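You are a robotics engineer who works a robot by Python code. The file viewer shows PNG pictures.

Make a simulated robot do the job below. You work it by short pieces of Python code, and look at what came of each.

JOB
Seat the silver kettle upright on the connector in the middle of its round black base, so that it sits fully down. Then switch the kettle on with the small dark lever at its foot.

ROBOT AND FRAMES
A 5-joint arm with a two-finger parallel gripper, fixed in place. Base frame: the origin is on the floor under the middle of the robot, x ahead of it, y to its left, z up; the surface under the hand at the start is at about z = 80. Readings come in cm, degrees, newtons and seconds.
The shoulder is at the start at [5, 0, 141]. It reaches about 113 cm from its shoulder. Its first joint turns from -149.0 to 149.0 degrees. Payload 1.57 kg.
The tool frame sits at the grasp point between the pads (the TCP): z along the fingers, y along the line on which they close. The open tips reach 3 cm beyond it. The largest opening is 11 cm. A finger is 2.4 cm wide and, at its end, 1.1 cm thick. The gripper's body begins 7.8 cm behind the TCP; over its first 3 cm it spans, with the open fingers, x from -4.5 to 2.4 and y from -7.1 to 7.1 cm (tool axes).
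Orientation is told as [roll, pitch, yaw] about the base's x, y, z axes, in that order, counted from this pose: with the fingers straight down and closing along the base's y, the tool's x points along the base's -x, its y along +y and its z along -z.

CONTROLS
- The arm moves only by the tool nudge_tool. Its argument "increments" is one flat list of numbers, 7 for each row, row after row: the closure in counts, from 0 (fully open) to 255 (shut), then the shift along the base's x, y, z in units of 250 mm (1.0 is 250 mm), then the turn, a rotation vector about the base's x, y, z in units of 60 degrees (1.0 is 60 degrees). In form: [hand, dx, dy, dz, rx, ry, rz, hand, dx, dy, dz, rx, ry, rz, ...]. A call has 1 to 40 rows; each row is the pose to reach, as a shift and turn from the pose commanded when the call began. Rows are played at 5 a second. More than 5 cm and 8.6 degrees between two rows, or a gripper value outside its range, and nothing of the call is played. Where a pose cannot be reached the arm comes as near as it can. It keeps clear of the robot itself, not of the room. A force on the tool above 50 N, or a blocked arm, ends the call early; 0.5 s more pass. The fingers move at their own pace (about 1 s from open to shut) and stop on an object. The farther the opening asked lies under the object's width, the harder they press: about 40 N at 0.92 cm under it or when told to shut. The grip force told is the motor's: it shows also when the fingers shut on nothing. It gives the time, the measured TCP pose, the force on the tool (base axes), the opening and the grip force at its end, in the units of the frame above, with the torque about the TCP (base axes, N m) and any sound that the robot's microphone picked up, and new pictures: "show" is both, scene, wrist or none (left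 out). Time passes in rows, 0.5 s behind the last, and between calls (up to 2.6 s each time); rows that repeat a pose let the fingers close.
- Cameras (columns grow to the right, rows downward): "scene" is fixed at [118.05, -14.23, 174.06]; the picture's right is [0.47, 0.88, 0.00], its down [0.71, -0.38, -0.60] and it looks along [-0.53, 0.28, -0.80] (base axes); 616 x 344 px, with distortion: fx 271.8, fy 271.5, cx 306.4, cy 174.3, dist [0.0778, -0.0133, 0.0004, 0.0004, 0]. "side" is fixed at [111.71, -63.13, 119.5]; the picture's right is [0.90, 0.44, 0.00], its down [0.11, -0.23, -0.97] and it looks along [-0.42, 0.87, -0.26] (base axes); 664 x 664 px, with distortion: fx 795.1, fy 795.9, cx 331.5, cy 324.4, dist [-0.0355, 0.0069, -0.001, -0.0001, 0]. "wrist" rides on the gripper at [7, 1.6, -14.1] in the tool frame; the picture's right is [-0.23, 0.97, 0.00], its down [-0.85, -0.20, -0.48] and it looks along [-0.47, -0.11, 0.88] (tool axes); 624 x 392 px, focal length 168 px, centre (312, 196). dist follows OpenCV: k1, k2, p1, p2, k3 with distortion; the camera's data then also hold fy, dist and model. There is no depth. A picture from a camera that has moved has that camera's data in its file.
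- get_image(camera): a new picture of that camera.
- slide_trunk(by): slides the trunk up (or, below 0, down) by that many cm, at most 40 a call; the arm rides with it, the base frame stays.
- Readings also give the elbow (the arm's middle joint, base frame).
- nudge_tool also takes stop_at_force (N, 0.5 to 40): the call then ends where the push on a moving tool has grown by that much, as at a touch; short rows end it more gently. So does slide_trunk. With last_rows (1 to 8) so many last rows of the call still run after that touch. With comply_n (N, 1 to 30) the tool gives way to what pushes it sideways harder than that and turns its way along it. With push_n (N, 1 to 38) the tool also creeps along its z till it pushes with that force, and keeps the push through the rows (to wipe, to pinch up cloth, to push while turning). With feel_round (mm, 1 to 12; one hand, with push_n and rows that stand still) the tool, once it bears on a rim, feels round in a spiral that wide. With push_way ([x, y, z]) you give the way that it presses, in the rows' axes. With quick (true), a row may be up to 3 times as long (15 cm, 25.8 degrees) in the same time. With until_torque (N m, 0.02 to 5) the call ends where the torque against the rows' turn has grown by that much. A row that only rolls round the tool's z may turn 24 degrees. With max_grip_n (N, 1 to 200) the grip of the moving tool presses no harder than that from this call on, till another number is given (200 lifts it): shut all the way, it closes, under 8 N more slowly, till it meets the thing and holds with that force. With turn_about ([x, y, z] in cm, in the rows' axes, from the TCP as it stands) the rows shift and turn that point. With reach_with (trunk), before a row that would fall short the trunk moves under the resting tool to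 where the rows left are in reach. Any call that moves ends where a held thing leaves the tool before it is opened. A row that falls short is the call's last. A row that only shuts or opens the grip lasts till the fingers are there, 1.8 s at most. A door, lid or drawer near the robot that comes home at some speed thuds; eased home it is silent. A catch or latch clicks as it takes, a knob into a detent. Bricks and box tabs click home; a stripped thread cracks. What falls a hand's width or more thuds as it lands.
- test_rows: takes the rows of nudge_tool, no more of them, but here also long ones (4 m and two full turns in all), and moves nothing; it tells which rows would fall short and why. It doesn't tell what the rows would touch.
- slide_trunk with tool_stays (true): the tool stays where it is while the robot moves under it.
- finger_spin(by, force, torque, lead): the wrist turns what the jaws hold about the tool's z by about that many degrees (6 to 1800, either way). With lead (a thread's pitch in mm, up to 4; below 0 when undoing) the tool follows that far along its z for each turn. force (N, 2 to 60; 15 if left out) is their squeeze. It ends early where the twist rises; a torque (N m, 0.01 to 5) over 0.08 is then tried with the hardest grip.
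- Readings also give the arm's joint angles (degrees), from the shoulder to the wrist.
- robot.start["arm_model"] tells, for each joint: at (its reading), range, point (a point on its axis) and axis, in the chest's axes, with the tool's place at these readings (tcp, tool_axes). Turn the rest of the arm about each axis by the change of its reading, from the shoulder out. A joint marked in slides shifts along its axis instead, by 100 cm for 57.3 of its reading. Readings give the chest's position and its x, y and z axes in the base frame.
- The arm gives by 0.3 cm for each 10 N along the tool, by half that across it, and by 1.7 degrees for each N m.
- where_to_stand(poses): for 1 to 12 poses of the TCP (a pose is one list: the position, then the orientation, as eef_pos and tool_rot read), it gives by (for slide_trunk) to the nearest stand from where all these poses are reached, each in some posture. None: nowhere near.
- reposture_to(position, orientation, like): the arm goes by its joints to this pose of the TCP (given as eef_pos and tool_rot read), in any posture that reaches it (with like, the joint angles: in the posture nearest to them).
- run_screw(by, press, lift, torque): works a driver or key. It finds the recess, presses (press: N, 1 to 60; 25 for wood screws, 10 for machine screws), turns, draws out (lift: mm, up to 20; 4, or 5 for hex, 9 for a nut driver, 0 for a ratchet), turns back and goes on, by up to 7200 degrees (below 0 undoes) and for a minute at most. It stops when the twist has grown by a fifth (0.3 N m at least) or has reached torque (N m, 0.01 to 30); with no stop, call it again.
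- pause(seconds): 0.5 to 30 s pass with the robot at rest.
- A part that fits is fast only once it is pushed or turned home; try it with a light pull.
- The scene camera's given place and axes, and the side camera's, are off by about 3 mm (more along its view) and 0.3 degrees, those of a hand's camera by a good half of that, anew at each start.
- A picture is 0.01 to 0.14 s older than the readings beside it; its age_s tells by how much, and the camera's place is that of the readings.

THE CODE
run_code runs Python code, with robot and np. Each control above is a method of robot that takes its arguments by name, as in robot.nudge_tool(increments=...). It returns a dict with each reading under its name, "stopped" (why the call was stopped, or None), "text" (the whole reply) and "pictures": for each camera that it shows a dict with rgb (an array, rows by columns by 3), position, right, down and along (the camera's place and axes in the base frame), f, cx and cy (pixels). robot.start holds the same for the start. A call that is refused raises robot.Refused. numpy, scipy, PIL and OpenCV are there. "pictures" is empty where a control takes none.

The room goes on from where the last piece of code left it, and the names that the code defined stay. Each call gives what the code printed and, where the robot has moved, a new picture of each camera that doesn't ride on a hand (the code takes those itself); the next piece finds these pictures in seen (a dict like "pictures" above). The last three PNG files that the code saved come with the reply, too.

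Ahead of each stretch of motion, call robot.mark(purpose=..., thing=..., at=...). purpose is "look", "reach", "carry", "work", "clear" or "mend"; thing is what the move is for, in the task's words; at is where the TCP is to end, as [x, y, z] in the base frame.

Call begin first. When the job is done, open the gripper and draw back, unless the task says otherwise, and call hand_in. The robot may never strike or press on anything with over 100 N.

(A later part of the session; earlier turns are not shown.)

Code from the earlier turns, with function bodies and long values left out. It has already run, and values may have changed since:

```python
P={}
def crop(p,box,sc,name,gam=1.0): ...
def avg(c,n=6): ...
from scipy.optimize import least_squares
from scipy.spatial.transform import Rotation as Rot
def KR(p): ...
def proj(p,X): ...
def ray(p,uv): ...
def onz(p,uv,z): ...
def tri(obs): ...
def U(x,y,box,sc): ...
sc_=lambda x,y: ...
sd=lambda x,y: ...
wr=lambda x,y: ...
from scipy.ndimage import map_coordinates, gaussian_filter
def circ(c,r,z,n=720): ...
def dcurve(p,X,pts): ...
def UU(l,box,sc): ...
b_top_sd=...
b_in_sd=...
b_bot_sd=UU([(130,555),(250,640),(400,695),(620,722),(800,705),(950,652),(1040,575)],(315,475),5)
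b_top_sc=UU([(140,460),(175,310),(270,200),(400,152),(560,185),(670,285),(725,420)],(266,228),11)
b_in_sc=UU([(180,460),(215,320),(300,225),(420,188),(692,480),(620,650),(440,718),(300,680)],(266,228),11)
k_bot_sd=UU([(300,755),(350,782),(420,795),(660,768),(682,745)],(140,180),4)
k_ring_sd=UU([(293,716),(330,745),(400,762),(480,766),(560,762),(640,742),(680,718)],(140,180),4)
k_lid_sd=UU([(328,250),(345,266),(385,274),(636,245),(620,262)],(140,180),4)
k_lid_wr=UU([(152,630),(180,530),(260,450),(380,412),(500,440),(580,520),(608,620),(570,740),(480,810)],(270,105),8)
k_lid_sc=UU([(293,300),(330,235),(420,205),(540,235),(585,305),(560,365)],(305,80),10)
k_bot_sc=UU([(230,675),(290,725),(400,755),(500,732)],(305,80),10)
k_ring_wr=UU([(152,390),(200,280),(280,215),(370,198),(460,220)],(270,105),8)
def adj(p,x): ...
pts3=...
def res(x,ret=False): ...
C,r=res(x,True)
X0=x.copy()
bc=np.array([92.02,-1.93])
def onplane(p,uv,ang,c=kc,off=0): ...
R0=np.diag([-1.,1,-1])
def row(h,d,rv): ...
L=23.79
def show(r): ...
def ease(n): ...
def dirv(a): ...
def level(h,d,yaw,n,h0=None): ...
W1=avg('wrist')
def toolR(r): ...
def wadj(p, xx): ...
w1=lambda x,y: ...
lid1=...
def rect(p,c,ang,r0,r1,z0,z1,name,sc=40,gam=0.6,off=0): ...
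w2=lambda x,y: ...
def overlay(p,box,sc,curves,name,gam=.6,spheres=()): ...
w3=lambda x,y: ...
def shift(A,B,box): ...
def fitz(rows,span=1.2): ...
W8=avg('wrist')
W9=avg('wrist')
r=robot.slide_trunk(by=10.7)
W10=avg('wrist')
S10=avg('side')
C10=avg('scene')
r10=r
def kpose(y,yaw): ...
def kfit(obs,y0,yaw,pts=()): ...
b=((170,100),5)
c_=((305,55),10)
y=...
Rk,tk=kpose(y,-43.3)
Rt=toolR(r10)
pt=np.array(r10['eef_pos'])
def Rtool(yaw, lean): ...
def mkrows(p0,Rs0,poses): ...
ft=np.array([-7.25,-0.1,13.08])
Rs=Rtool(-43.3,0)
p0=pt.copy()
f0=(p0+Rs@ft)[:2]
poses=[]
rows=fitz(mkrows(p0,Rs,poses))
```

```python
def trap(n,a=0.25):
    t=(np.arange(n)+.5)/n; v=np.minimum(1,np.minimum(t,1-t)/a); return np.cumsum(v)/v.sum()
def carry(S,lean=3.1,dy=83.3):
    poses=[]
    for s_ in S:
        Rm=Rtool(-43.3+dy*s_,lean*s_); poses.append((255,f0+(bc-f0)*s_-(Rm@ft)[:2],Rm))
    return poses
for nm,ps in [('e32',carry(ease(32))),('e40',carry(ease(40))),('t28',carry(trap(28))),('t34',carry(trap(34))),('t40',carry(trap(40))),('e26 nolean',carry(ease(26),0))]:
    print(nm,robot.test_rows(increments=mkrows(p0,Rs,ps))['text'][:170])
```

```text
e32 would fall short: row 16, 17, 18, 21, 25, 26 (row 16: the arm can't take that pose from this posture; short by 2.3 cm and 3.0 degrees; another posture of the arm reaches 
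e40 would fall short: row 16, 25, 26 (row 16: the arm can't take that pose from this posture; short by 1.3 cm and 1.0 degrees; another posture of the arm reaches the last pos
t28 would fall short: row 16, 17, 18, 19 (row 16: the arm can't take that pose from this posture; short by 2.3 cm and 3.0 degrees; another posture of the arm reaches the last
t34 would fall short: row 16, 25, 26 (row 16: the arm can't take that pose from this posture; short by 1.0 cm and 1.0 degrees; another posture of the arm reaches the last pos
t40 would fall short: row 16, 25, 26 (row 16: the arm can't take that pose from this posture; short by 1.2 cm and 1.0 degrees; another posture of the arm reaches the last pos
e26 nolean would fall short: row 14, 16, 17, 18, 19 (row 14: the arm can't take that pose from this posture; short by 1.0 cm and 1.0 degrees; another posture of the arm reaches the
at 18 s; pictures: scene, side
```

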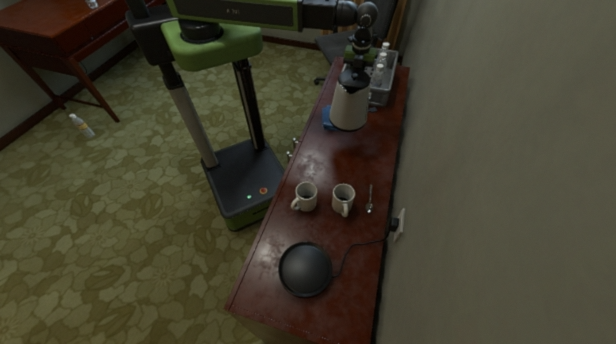

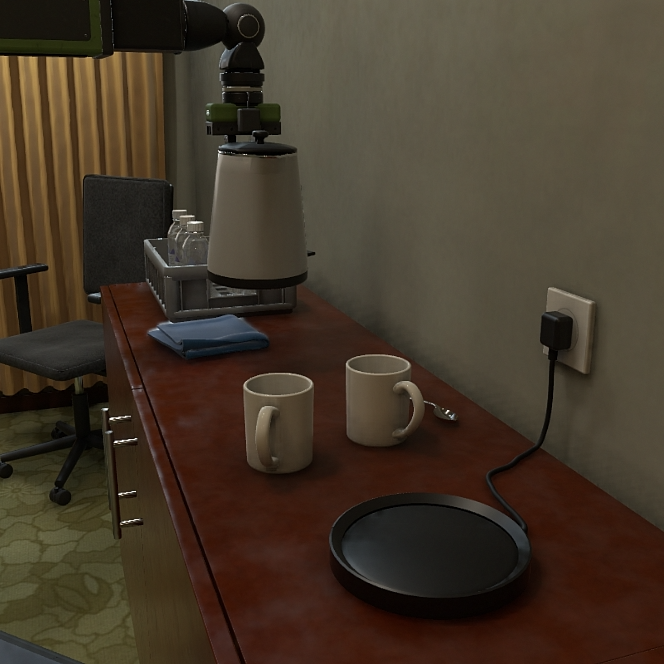

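```python
print(r10['text'])
A=np.array(mkrows(p0,Rs,carry(ease(26)))).reshape(-1,7)
for dz in (-.2,-.15,-.1,-.05,-.02,0,.02,.05,.1,.15,.2):
    B=A.copy(); B[:,3]+=dz/25
    print(dz,robot.test_rows(increments=B.ravel().tolist())['text'][:150])
for n in (1,2,4,8,12,15):
    print(n,robot.test_rows(increments=mkrows(p0,Rs,carry(ease(n))))['text'][:150])
for fr in(.1,.3,.5):
    print('part',fr,robot.test_rows(increments=mkrows(p0,Rs,carry(fr*ease(30))))['text'][:150])
print('noyaw',robot.test_rows(increments=mkrows(p0,Rs,carry(ease(26),3.1,0)))['text'][:150])
print('yaw40',robot.test_rows(increments=mkrows(p0,Rs,carry(ease(26),3.1,43)))['text'][:150])
```

```text
t: 18.5
eef_pos: [42.74, 47.19, 107.87]
tool_rot: [0.0, 0.3, -43.2]
force: [-0.2, 0.3, -14.0]
moment: [0.61, 0.61, 0.01]
opening: 2.37
grip_force: 40.3
joint angles: [-51.3, 0.0, 0.0, 4.8, 0.2, -89.9, 94.5]
elbow: [36.53, 39.35, 131.9]
trunk travel left (down, up): [-80.9, 16.1]
chest position: [0.08, 0.0, 131.85]
chest axes: [[1.0, 0.0, -0.0005], [0.0, 1.0, -0.0008], [0.0005, 0.0008, 1.0]]
-0.2 would fall short: row 5, 6, 7, 9 (row 5: the arm can't take that pose from this posture; short by 2.3 cm and 3.0 degrees; no clear posture reaches the
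-0.15 would fall short: row 5, 6, 9 (row 5: the arm can't take that pose from this posture; short by 1.2 cm and 1.0 degrees; no clear posture reaches the la
-0.1 would fall short: row 16 (row 16: the arm can't take that pose from this posture; short by 1.1 cm and 1.0 degrees; another posture of the arm reaches 
-0.05 would fall short: row 16, 17, 18 (row 16: the arm can't take that pose from this posture; short by 2.1 cm and 2.0 degrees; another posture of the arm 
-0.02 would fall short: row 16, 17, 18, 19 (row 16: the arm can't take that pose from this posture; short by 3.1 cm and 3.0 degrees; another posture of the 
0 would fall short: row 14, 16, 17, 18, 19 (row 14: the arm can't take that pose from this posture; short by 1.0 cm and 1.0 degrees; another posture of 
0.02 would fall short: row 14, 16, 17, 18, 19, 21 (row 14: the arm can't take that pose from this posture; short by 1.0 cm and 1.0 degrees; another posture
0.05 would fall short: row 14, 15, 16, 17, 18, 19, 21 (row 14: the arm can't take that pose from this posture; short by 1.9 cm and 2.0 degrees; another pos
0.1 would fall short: row 14, 15, 16, 17, 18, 19, 21, 25, 26 (row 14: the arm can't take that pose from this posture; short by 2.9 cm and 4.0 degrees; ano
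0.15 would fall short: row 13, 14, 15, 16, 17, 18, 19, 20, 21, 22, 23, 24, 25, 26 (row 13: the arm can't take that pose from this posture; short by 1.0 cm 
0.2 would fall short: row 13, 14, 15, 16, 17, 18, 19, 20, 21, 22, 23, 24, 25, 26 (row 13: the arm can't take that pose from this posture; short by 3.1 cm 
1 would fall short: row 1 (row 1: the arm can't take that pose from this posture; short by 1.2 cm and 1.0 degrees; another posture of the arm reaches th
2 would fall short: row 2 (row 2: the arm can't take that pose from this posture; short by 5.6 cm and 6.0 degrees; another posture of the arm reaches th
4 every row is in reach
8 would fall short: row 7, 8 (row 7: the arm can't take that pose from this posture; short by 7.4 cm and 9.0 degrees; another posture of the arm reaches
12 would fall short: row 8, 9, 10, 11 (row 8: the arm can't take that pose from this posture; short by 1.0 cm and 1.0 degrees; another posture of the arm
15 would fall short: row 10, 11, 13 (row 10: the arm can't take that pose from this posture; short by 2.3 cm and 3.0 degrees; another posture of the arm 
part 0.1 every row is in reach
part 0.3 every row is in reach
part 0.5 every row is in reach
noyaw would fall short: row 16, 17, 18 (row 16: the arm can't take that pose from this posture; short by 2.4 cm and 0.0 degrees; another posture of the arm 
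yaw40 would fall short: row 16, 17, 18, 19 (row 16: the arm can't take that pose from this posture; short by 2.5 cm and 2.0 degrees; another posture of the
at 18 s; pictures: scene, side
```

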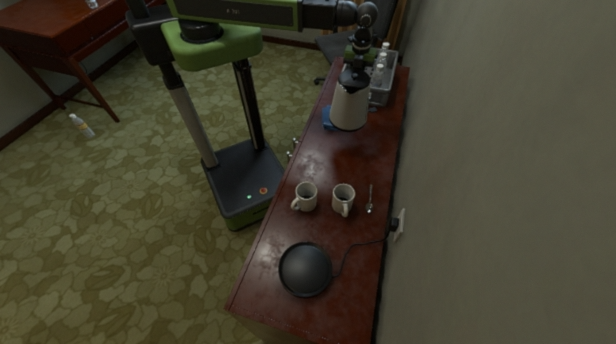

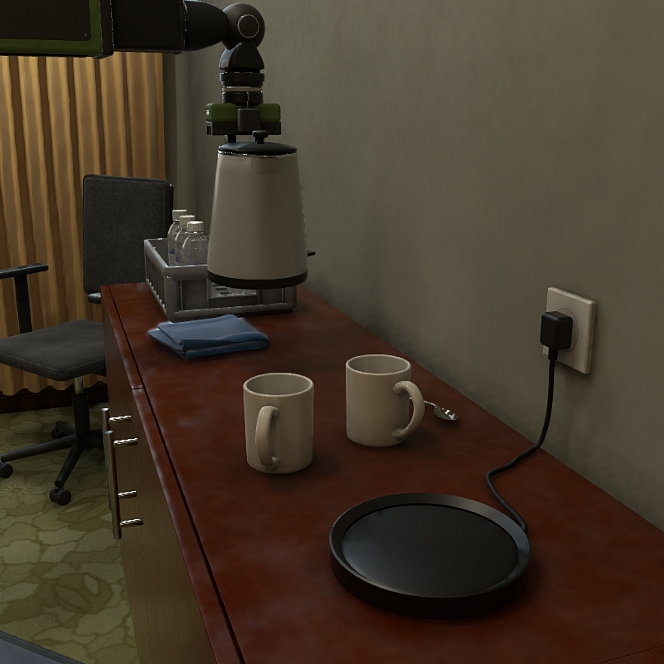

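```python
import time
def okrows(B): return robot.test_rows(increments=B.ravel().tolist())['text'].startswith('every')
def fitrows(rows,grid=np.arange(-.45,.46,.075),verbose=True):
    A=np.array(rows,float).reshape(-1,7); out=[]
    import re
    for i in range(len(A)):
        ok=[]
        for dz in grid:
            B=A.copy(); B[i,3]+=dz/25
            t=robot.test_rows(increments=B.ravel().tolist())['text']
            bad=[] if t.startswith('every') else [int(v) for v in re.findall(r'\d+',t.split('(')[0])]
            if i+1 not in bad: ok.append(dz)
        dz=np.mean(ok) if ok else 0; A[i,3]+=dz/25; out.append((i+1,round(min(ok),2),round(max(ok),2)) if ok else (i+1,None))
    if verbose: print([tuple(float(v) if v is not None else v for v in o) for o in out])
    return A
t0=time.time()
A=np.array(mkrows(p0,Rs,carry(ease(26)))).reshape(-1,7)
for prof_ in ([0,0,-.12,-.12],[.05,.05,-.15,-.1],[.05,.05,-.2,-.15],[0,0,-.2,-.2],[0,0,-.3,-.2],[0,0,-.3,-.3]):
    B=A.copy(); B[:,3]+=np.interp(np.arange(1,27),[1,9,15,26],prof_)/25
    print(prof_,robot.test_rows(increments=B.ravel().tolist())['text'][:120])
print(time.time()-t0)
```

```text
[0, 0, -0.12, -0.12] would fall short: row 16 (row 16: the arm can't take that pose from this posture; short by 1.1 cm and 1.0 degrees; anoth
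[0.05, 0.05, -0.15, -0.1] every row is in reach
[0.05, 0.05, -0.2, -0.15] every row is in reach
[0, 0, -0.2, -0.2] every row is in reach
[0, 0, -0.3, -0.2] every row is in reach
[0, 0, -0.3, -0.3] every row is in reach
1.0695319175720215
at 18 s; pictures: scene, side
```

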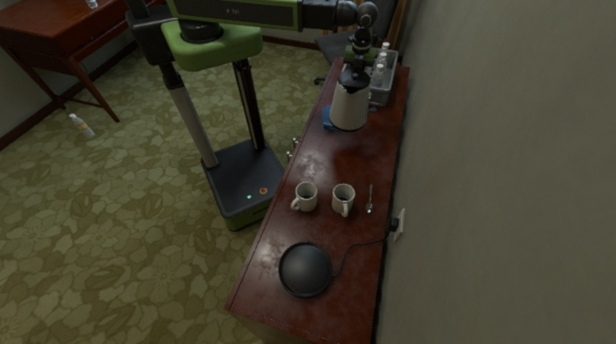

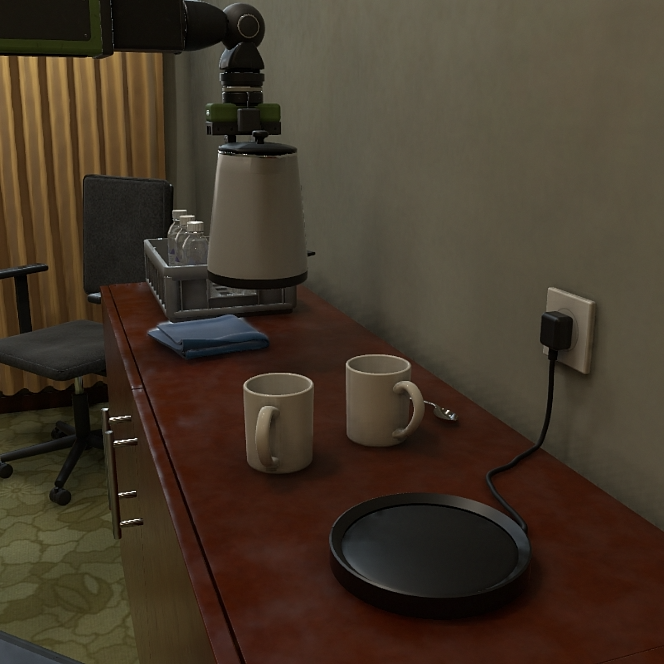

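```python
B=A.copy(); B[:,3]+=np.interp(np.arange(1,27),[1,9,15,26],[.03,.03,-.25,-.2])/25
B=fitrows(B,grid=np.arange(-.3,.31,.1))
print(B[:,3]*25)
assert okrows(B)
robot.mark(purpose='carry',thing='silver kettle',at=[85.9,-7.0,107.8])
r=robot.nudge_tool(increments=B.ravel().tolist()); show(r)
W11=avg('wrist'); S11=avg('side'); C11=avg('scene'); r11=r
crop(W11,(170,0,470,260),4,'a.png',0.6)
crop(S11,(250,130,580,630),2.4,'b.png',0.6)
```

```text
[(1.0, -0.3, 0.2), (2.0, -0.3, 0.1), (3.0, -0.2, 0.2), (4.0, -0.2, 0.2), (5.0, -0.1, 0.3), (6.0, -0.1, 0.3), (7.0, -0.1, 0.3), (8.0, -0.2, 0.2), (9.0, -0.1, 0.3), (10.0, -0.1, 0.3), (11.0, -0.1, 0.3), (12.0, -0.1, 0.3), (13.0, -0.1, 0.3), (14.0, -0.3, 0.1), (15.0, -0.2, 0.2), (16.0, -0.3, 0.1), (17.0, -0.3, 0.1), (18.0, -0.2, 0.2), (19.0, -0.2, 0.2), (20.0, -0.1, 0.3), (21.0, -0.2, 0.2), (22.0, -0.1, 0.3), (23.0, -0.1, 0.3), (24.0, -0.1, 0.3), (25.0, -0.2, 0.2), (26.0, -0.2, 0.2)]
[-0.02 -0.07  0.03  0.03  0.13  0.13  0.13  0.03  0.13  0.09  0.04 -0.   -0.05 -0.29 -0.24 -0.33 -0.32 -0.22 -0.21 -0.1  -0.19 -0.09 -0.08 -0.08
 -0.17 -0.17]
{'t': 22.6, 'eef_pos': [69.93, 11.57, 108.06], 'tool_rot': [-0.8, -1.9, 12.7], 'force': [0.6, 0.8, -12.7], 'moment': [-0.13, 0.89, 0.0], 'opening': 2.37, 'grip_force': 39.8, 'joint angles': [-10.2, 0.0, 0.0, 7.5, -0.7, -88.0, -2.4], 'stopped': None}
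   out of reach, approached as far as the arm can: row 17 (row 17: the arm can't take that pose from this posture; short by 4.1 cm and 4.0 degrees)
   joints allow a turn about the tool's z of: [170.0, -170.0]
at 23 s; pictures: scene, side, a.png, b.png
```

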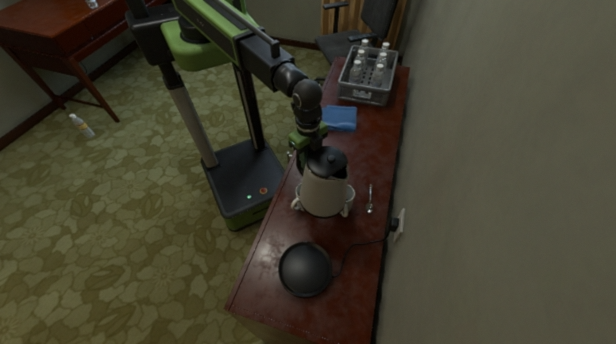

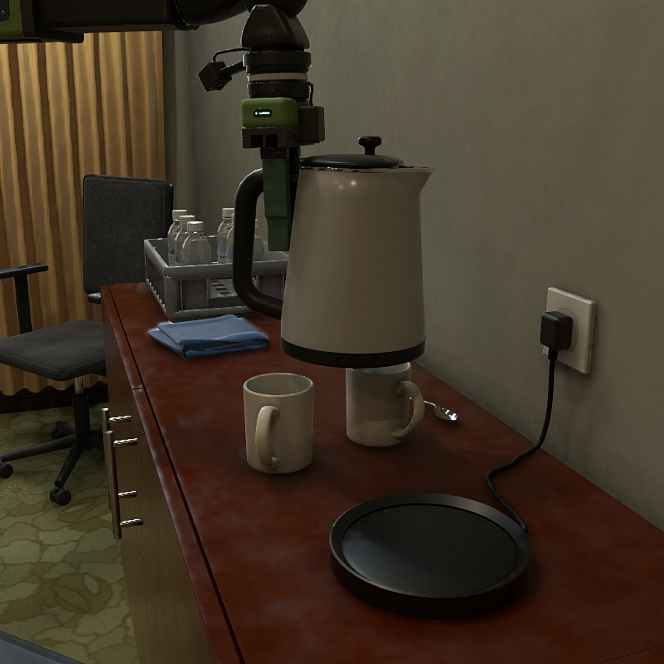

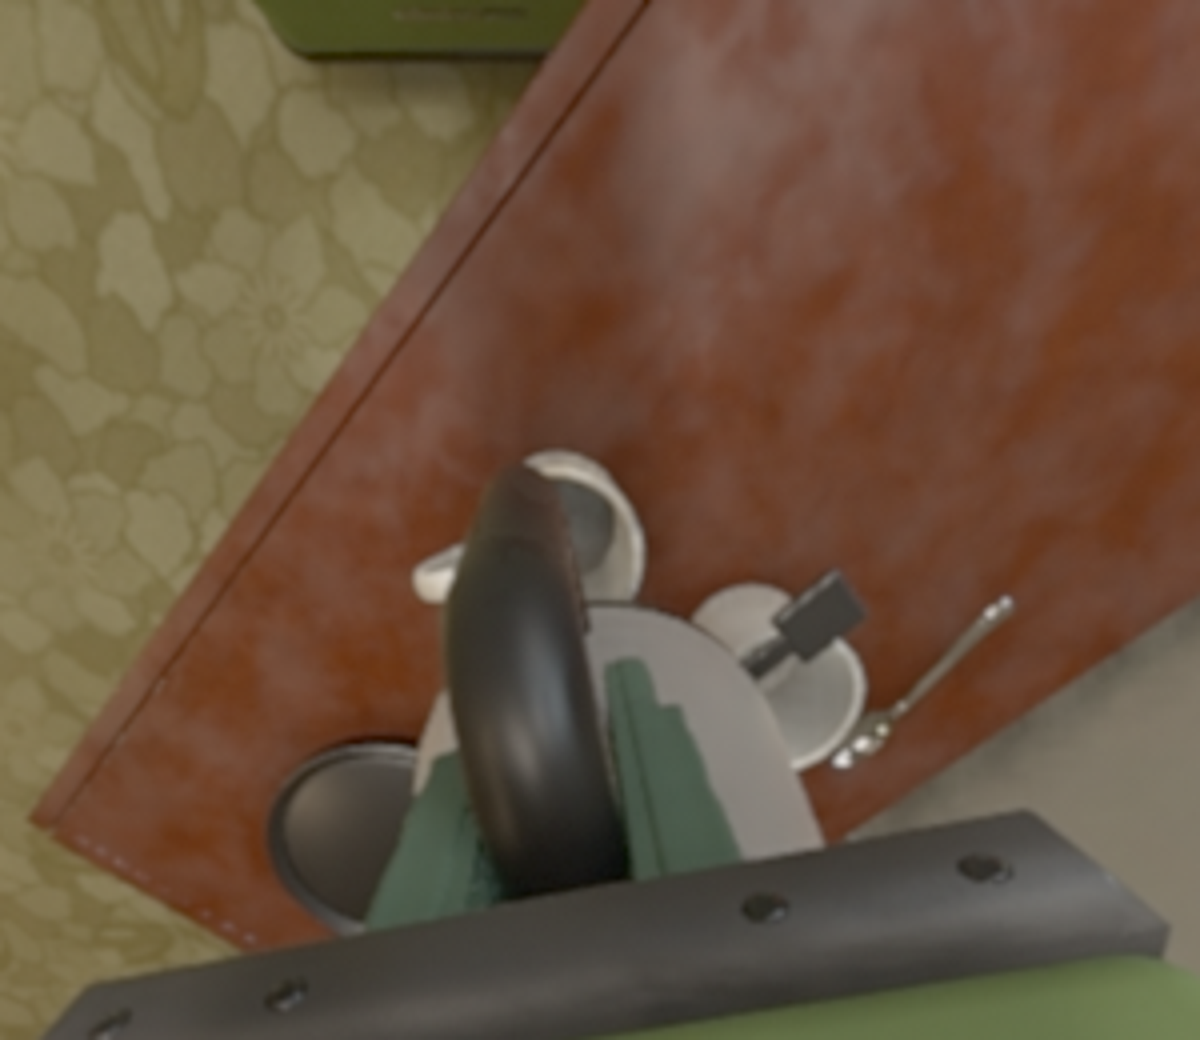

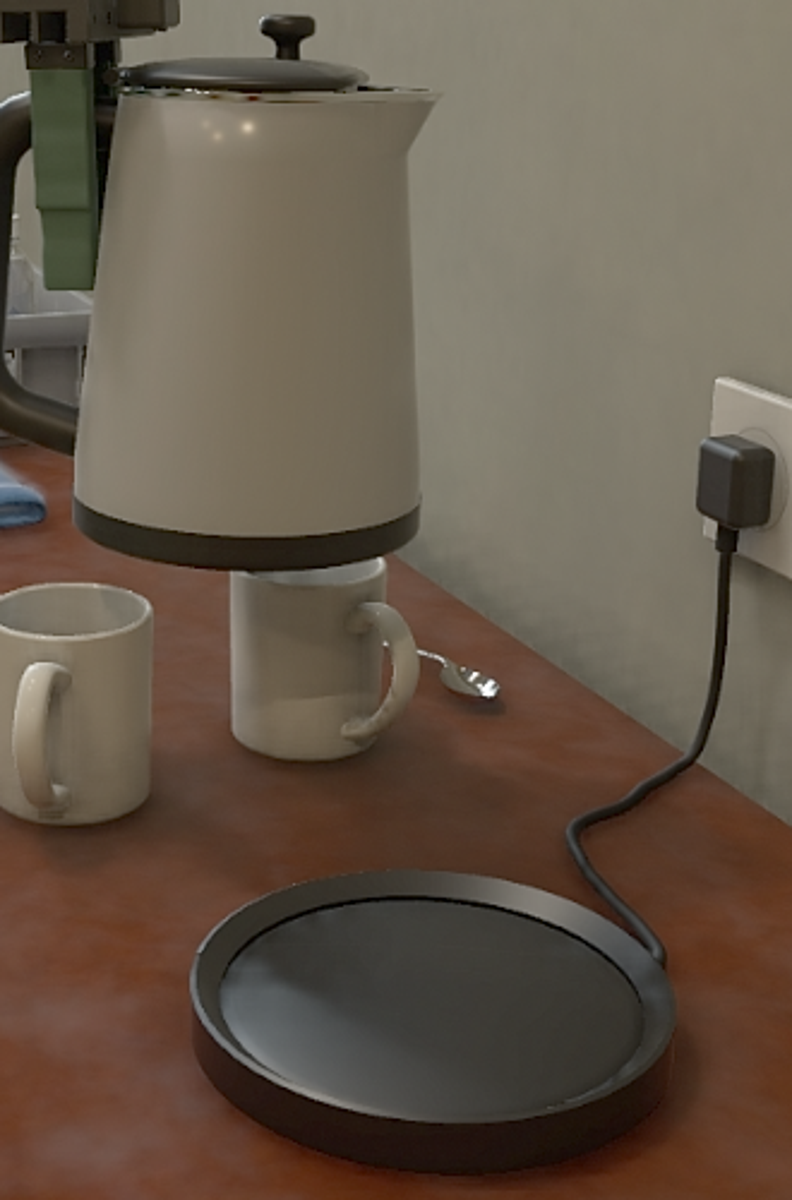

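```python
print(r11['text'])
def edgepts(p,X,half=3.0,sign=0):
    # subpixel edges along the normals of a projected curve
    g=gaussian_filter(np.log(p['rgb']+6.),(0.6,0.6,0)); uv=proj(p,X); out=[]
    for i in range(1,len(uv)-1):
        t=uv[i+1]-uv[i-1]; t/=np.linalg.norm(t); n=np.array([-t[1],t[0]])
        ss=np.arange(-half,half+.01,.1); pp=uv[i]+ss[:,None]*n
        v=np.stack([map_coordinates(g[...,k],[pp[:,1],pp[:,0]],order=3,prefilter=False) for k in range(3)],1)
        dv=np.gradient(v,axis=0); m=np.linalg.norm(dv,axis=1) if sign==0 else sign*dv.sum(1)
        j=np.argmax(m)
        if 0<j<len(ss)-1: out.append(pp[j])
    return np.array(out)
crop(S11,(220,120,450,380),4,'a.png',0.6)
crop(W11,(225,175,295,245),12,'b.png',0.6)
crop(C11,(285,135,365,225),10,'c.png',0.6)
Z=np.zeros((14,7)); Z[:,0]=255; Z[:,1]=ease(14)*16/25; Z[:,2]=-ease(14)*18.5/25
Z=fitrows(Z,grid=np.arange(-.5,.51,.1))
```

```text
t: 22.6
eef_pos: [69.93, 11.57, 108.06]
tool_rot: [-0.8, -1.9, 12.7]
force: [0.6, 0.8, -12.7]
moment: [-0.13, 0.89, 0.0]
opening: 2.37
grip_force: 39.8
joint angles: [-10.2, 0.0, 0.0, 7.5, -0.7, -88.0, -2.4]
elbow: [59.21, 9.76, 131.62]
out of reach, approached as far as the arm can: row 17 (row 17: the arm can't take that pose from this posture; short by 4.1 cm and 4.0 degrees)
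joints allow a turn about the tool's z of: [170.0, -170.0]
trunk travel left (down, up): [-80.9, 16.1]
chest position: [0.12, 0.03, 131.86]
chest axes: [[1.0, 0.0, -0.001], [0.0, 1.0, -0.0001], [0.001, 0.0001, 1.0]]
[(1.0, -0.3, 0.2), (2.0, -0.3, 0.1), (3.0, -0.2, 0.2), (4.0, -0.3, 0.2), (5.0, -0.2, 0.2), (6.0, -0.2, 0.2), (7.0, -0.2, 0.2), (8.0, -0.2, 0.2), (9.0, -0.2, 0.2), (10.0, -0.2, 0.2), (11.0, -0.2, 0.2), (12.0, -0.3, 0.1), (13.0, -0.3, 0.1), (14.0, -0.4, -0.0)]
at 23 s; pictures: scene, side, a.png, b.png, c.png
```

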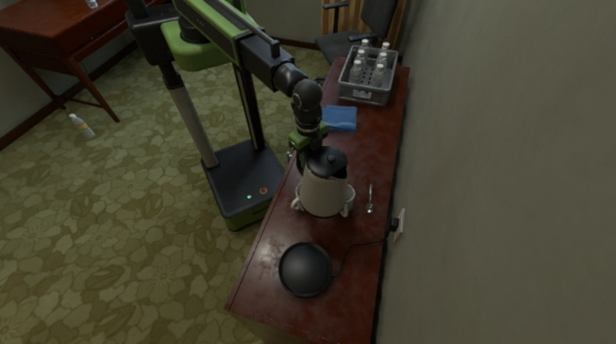

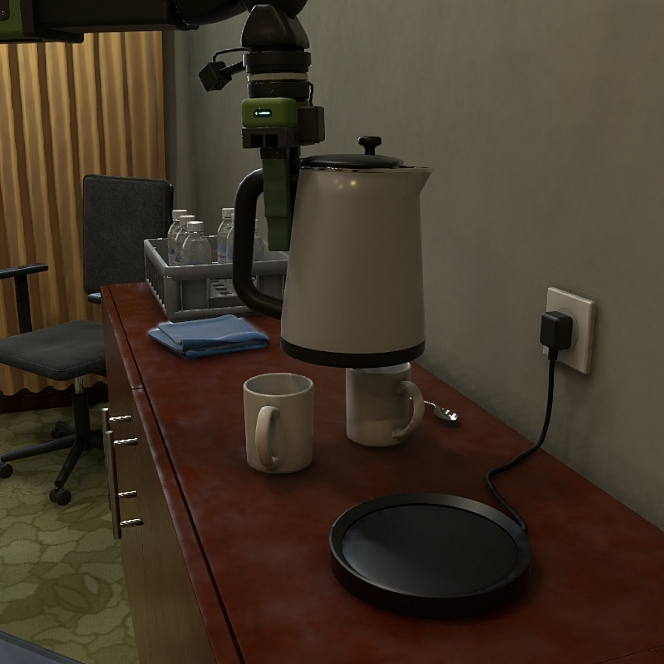

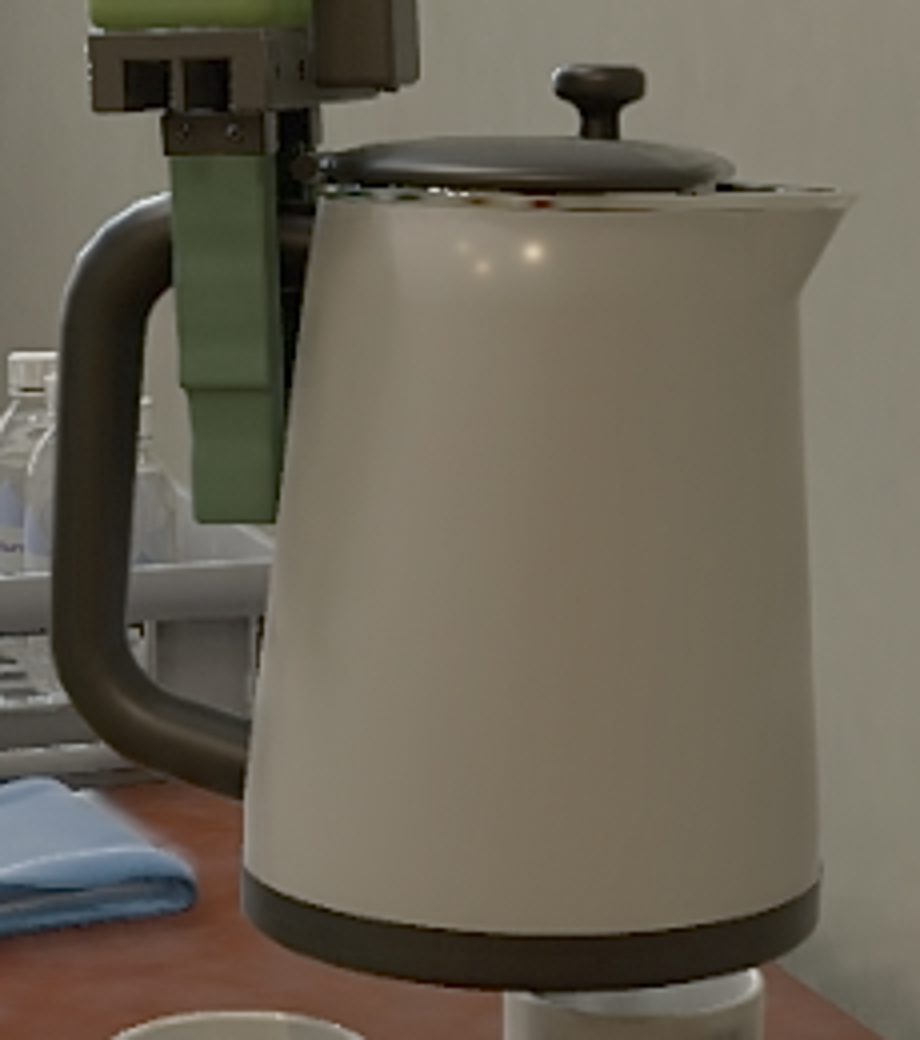

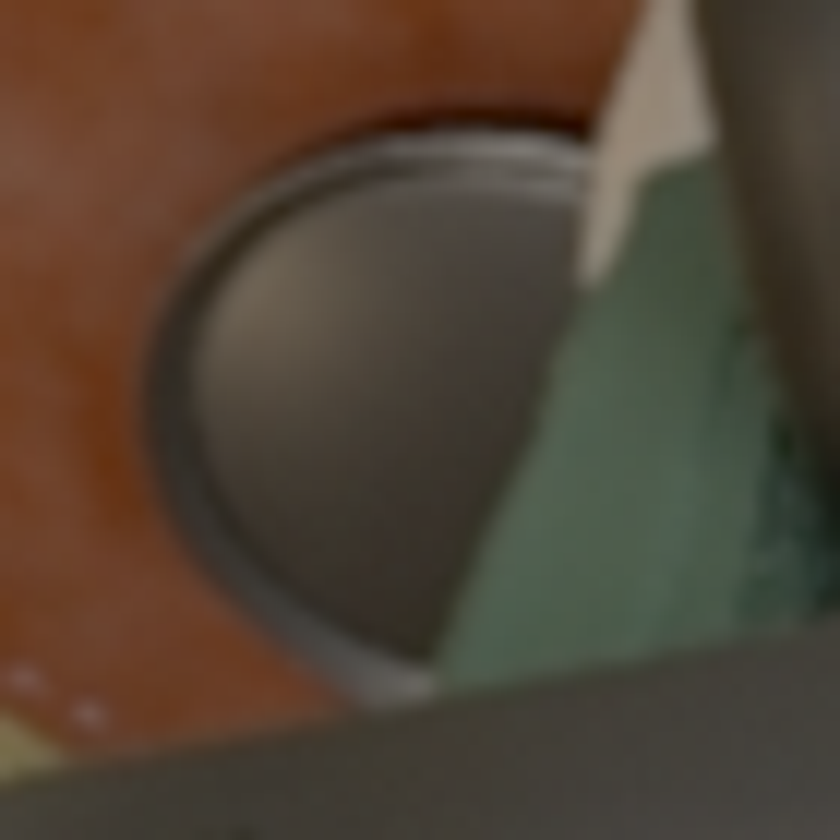

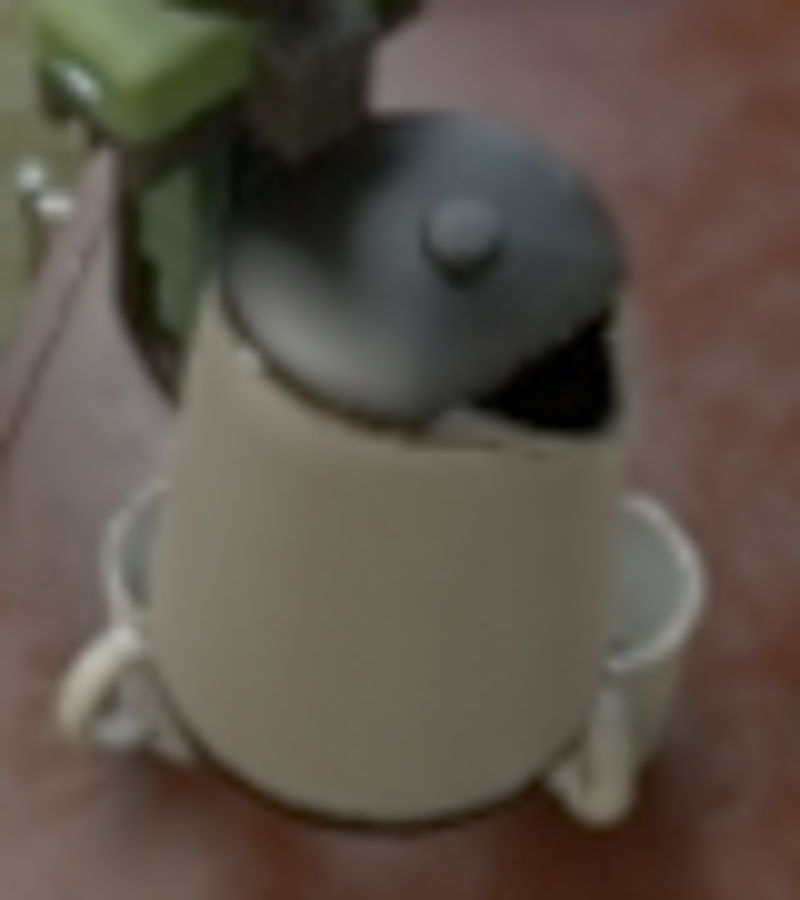

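```python
b11=((220,120),4); c11=((285,135),10); wb=((225,175),12); w3b=((170,0),4)
held=[ # (reading, camera, radius key, height key, points)
 (r10,'side','foot',UU([(195,895),(260,925),(350,941),(450,945),(560,937),(640,918),(680,895)],*b)),
 (r10,'side','ring',UU([(190,856),(260,884),(350,897),(450,900),(560,893),(640,877),(682,858)],*b)),
 (r10,'side','lid',UU([(243,243),(636,250)],*b)),
 (r10,'scene','lid',UU([(335,225),(370,165),(655,245),(630,305)],*c_)),
 (r10,'scene','foot',UU([(255,665),(320,735),(440,768),(560,735)],*c_)),
 (r11,'side','foot',UU([(252,925),(300,958),(400,983),(500,992),(600,990),(700,980),(780,955),(812,930)],*b11)),
 (r11,'side','ring',UU([(247,870),(300,900),(400,925),(500,935),(600,935),(700,925),(780,903),(818,882)],*b11)),
 (r11,'scene','foot',UU([(175,730),(260,803),(400,833),(520,797)],*c11)),
 (r11,'scene','lid',UU([(218,280),(260,365),(350,418),(450,110),(560,158),(622,250)],*c11)),
 (r11,'wrist','ring',UU([(600,607),(650,611),(700,632),(745,675),(775,725),(437,697),(420,745)],*w3b))]
heldp=[(r10,'side',U(452,157,*b)),(r10,'scene',U(502,198,*c_)),(r11,'side',U(598,68,*b11)),(r11,'scene',U(464,230,*c11))]
b_in_w=UU([(190,380),(230,265),(330,198),(450,180),(230,520),(320,615),(410,665)],*wb)
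b_top_w=UU([(142,400),(180,265),(300,170),(450,145),(185,560),(290,660)],*wb)
def wadj2(p,xx):
    Rr=KR(p)[1].T@KR(P['wrist'])[1]; return adj(p,np.r_[Rr@xx[:3],Rr@xx[3:]])
Rflip=np.diag([-1.,1,-1])
def res2(x,ret=False):
    Cc={'scene':adj(P['scene'],x[0:6]),'side':adj(P['side'],x[6:12]),'wrist':adj(P['wrist'],x[12:18])}
    bx,by,zt,bR,bzt,bri,bzi,kx,ky,kR,kzr,lR,lz=x[18:31]; kF=x[40]; knob=np.array([x[41],0,x[42]])
    G={'foot':(kF,0),'ring':(kR,kzr-zt),'lid':(lR,lz-zt)}
    Wc=wadj2(W11,x[12:18]); W1c=wadj2(W1,x[12:18])
    r=[dcurve(Cc['side'],circ((bx,by),bR,bzt),b_top_sd),dcurve(Cc['side'],circ((bx,by),bri,bzi),b_in_sd),dcurve(Cc['side'],circ((bx,by),bR,zt),b_bot_sd),
       dcurve(Cc['scene'],circ((bx,by),bR,bzt),b_top_sc),dcurve(Cc['scene'],circ((bx,by),bri,bzi),b_in_sc),
       dcurve(Wc,circ((bx,by),bR,bzt),b_top_w),dcurve(Wc,circ((bx,by),bri,bzi),b_in_w),
       dcurve(Cc['side'],circ((kx,ky),kF,zt),k_bot_sd),dcurve(Cc['side'],circ((kx,ky),kR,kzr),k_ring_sd),dcurve(Cc['side'],circ((kx,ky),lR,lz),k_lid_sd),
       dcurve(Cc['wrist'],circ((kx,ky),lR,lz),k_lid_wr),dcurve(W1c,circ((kx,ky),lR,lz),lid1),dcurve(Cc['scene'],circ((kx,ky),lR,lz),k_lid_sc),dcurve(Cc['scene'],circ((kx,ky),kF,zt),k_bot_sc),dcurve(Cc['wrist'],circ((kx,ky),kR,kzr),k_ring_wr)]
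    K0=np.r_[np.array([kx,ky])+knob[0]*dirv(-44.8),zt+knob[2]]
    for c,uv in pts3[0]: r.append(proj(Cc[c],K0)[0]-uv)
    for i,o in list(enumerate(pts3))[1:]:
        for c,uv in o: r.append(proj(Cc[c],x[31+3*i:34+3*i])[0]-uv)
    Rkt=Rot.from_rotvec(np.radians([x[46],x[47],0])).as_matrix()@Rflip
    for rr,c,k,q in held:
        Rt=toolR(rr); X=(circ((0,0),*G[k])@Rkt.T+x[43:46])@Rt.T+rr['eef_pos']
        r.append(dcurve(Wc if c=='wrist' else Cc[c],X,q))
    for rr,c,uv in heldp:
        r.append(proj(Cc[c],toolR(rr)@(Rkt@knob+x[43:46])+rr['eef_pos'])[0]-uv)
    if ret: return Cc,r,Rkt
    return np.r_[np.concatenate(r)/0.5,x[:12]/0.3,x[12:18]/0.18,x[31:34]-X0[31:34]]
so=least_squares(res2,np.r_[X0,7.8,1.3,22,-7.2,0,13.1,0,3]); X1=so.x
sdv=np.sqrt(np.diag(np.linalg.inv(so.jac.T@so.jac)))
print(X1[:18].reshape(3,6))
for n,v,e in zip('bx,by,zt,bR,bzt,bri,bzi,kx,ky,kR,kzr,lR,lz'.split(','),X1[18:31],sdv[18:31]): print(n,round(v,2),round(e,2),end=' | ')
print(); print(X1[34:],sdv[40:])
C,rr_,Rkt=res2(X1,True); print('rms',np.sqrt(np.mean(np.concatenate(rr_)**2)),'axis in tool',np.degrees(Rkt[:,2]))
print([round(float(np.sqrt(np.mean(q**2))),2) for q in rr_])
```

```text
[[-0.49 -0.16  0.21 -0.55 -0.22 -0.14]
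 [-0.52 -0.12  0.35 -0.06 -0.32 -0.13]
 [-0.2   0.07 -0.22  0.09 -0.29  0.19]]
bx 91.52 0.09 | by -1.71 0.12 | zt 80.45 0.21 | bR 9.02 0.03 | bzt 82.48 0.21 | bri 7.89 0.03 | bzi 81.76 0.22 | kx 48.98 0.07 | ky 41.11 0.08 | kR 7.92 0.04 | kzr 81.91 0.21 | lR 5.81 0.03 | lz 100.04 0.19 | 
[51.57 51.88 82.7  54.91 35.48 99.65  7.73  1.33 22.31 -6.97 -0.44 13.5   0.89  2.08] [0.04 0.06 0.07 0.08 0.08 0.2  0.19 0.23]
rms 0.49108638262082327 axis in tool [ -2.08   0.89 -57.25]
[0.51, 0.45, 0.49, 0.62, 0.4, 0.28, 0.59, 0.4, 0.42, 0.76, 0.56, 0.6, 0.37, 0.51, 0.61, 0.11, 0.25, 0.58, 0.11, 0.07, 1.1, 0.64, 0.5, 0.21, 0.84, 0.26, 0.32, 0.62, 0.43, 0.17, 0.3, 0.56, 0.29, 0.45, 0.04, 0.38]
at 23 s; pictures: none, as the robot has not moved
```

```python
bc=X1[18:20].copy(); ft=X1[43:46].copy()
Rkt_=Rot.from_rotvec(np.radians([.7,2.2,0])).as_matrix()@Rflip
Rend=Rot.from_euler('z',40,degrees=True).as_matrix()@Rkt_.T
def path(r,Rend,pt_tool,xy_end,S,h0,h1):
    p0=np.array(r['eef_pos']); Rs=toolR(r); rv=Rot.from_matrix(Rend@Rs.T).as_rotvec(); f0=(p0+Rs@pt_tool)[:2]; ps=[]
    for s_ in S:
        Rm=Rot.from_rotvec(rv*s_).as_matrix()@Rs; ps.append((round(h0+(h1-h0)*s_),f0+(xy_end-f0)*s_-(Rm@pt_tool)[:2],Rm))
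    return mkrows(p0,Rs,ps),ps[-1][1]
rows,e=path(r11,Rend,ft,bc,ease(13),255,255)
print(e,robot.test_rows(increments=rows)['text'])
robot.mark(purpose='carry',thing='silver kettle',at=[float(e[0]),float(e[1]),108.0])
r=robot.nudge_tool(increments=rows); show(r)
print('foot',np.array(r['eef_pos'])+toolR(r)@ft,'axis',np.degrees(toolR(r)@Rkt[:,2]))
W12=avg('wrist'); S12=avg('side'); C12=avg('scene'); r12=r
crop(W12,(170,0,470,260),4,'a.png',0.6)
```

```text
[85.61 -6.31] every row is in reach
{'t': 25.0, 'eef_pos': [81.03, -1.99, 107.88], 'tool_rot': [0.6, -1.9, 31.9], 'force': [0.5, 0.7, -13.2], 'moment': [-0.42, 0.68, 0.05], 'opening': 2.37, 'grip_force': 39.9, 'joint angles': [1.9, 0.0, 0.0, 13.4, 1.6, -88.6, -33.9], 'stopped': None}
   out of reach, approached as far as the arm can: row 9 (row 9: the arm can't take that pose from this posture; short by 1.2 cm and 1.0 degrees)
   joints allow a turn about the tool's z of: [200.0, -130.0]
foot [87.48  1.68 94.61] axis [-0.    0.35 57.29]
at 25 s; pictures: scene, side, a.png
```

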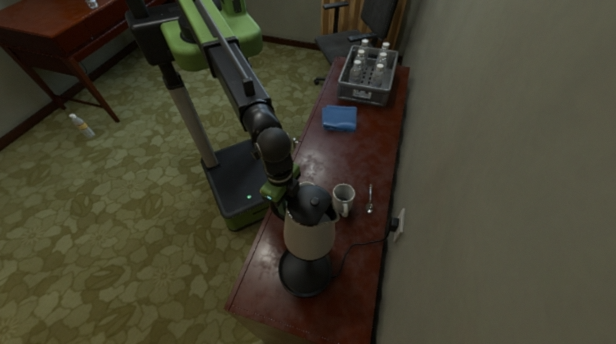

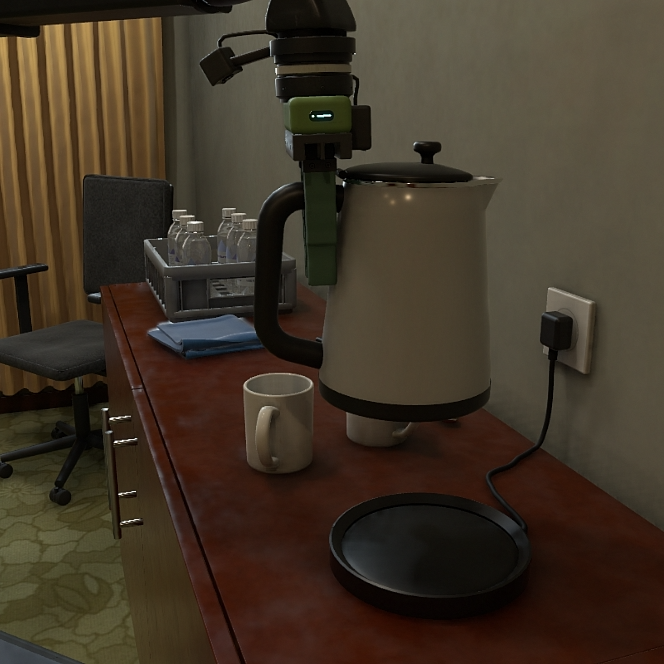

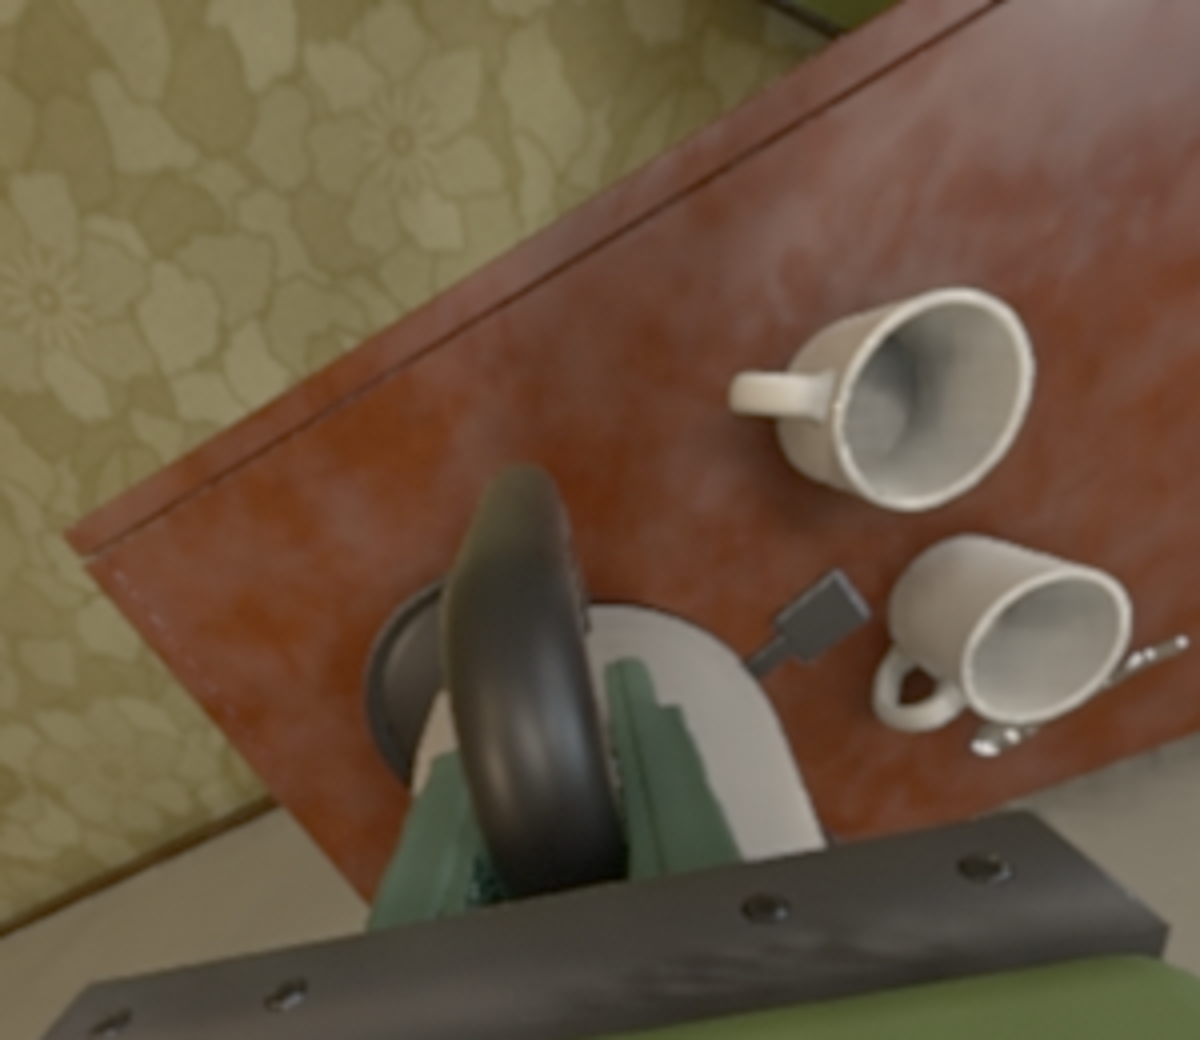

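```python
robot.mark(purpose='carry',thing='silver kettle',at=[85.6,-6.3,95.0])
r=robot.slide_trunk(by=-10.3); show(r)
print('foot',np.array(r['eef_pos'])+toolR(r)@ft,'axis',np.degrees(toolR(r)@Rkt[:,2]))
W13=avg('wrist'); S13=avg('side'); C13=avg('scene'); r13=r
def kcurves(rr,x=None):
    Rt=toolR(rr); return [(circ((0,0),a,h)@Rkt.T+ft)@Rt.T+rr['eef_pos'] for a,h in((7.73,0),(7.92,1.46),(5.81,19.6))]
def withimg(c,p): q=dict(c); q['rgb']=p['rgb']; return q
bcv=[circ(bc,9.02,82.48),circ(bc,7.89,81.76)]
overlay(withimg(C['side'],S13),(290,440,550,630),4,kcurves(r)[:2],'a.png')
crop(S13,(290,250,550,630),3,'b.png',0.6)
overlay(wadj2(W13,X1[12:18]),(230,110,400,240),6,kcurves(r)[:2]+bcv,'c.png')
```

```text
{'t': 26.8, 'eef_pos': [81.04, -1.79, 97.61], 'tool_rot': [1.0, -2.2, 32.1], 'force': [0.2, -0.5, -13.5], 'moment': [-0.45, 0.72, 0.01], 'opening': 2.37, 'grip_force': 39.9, 'joint angles': [2.0, 0.0, 0.0, 13.4, 1.9, -88.7, -34.1], 'stopped': None}
foot [87.49  2.02 84.38] axis [-0.05 -0.15 57.3 ]
at 27 s; pictures: scene, side, a.png, b.png, c.png
```

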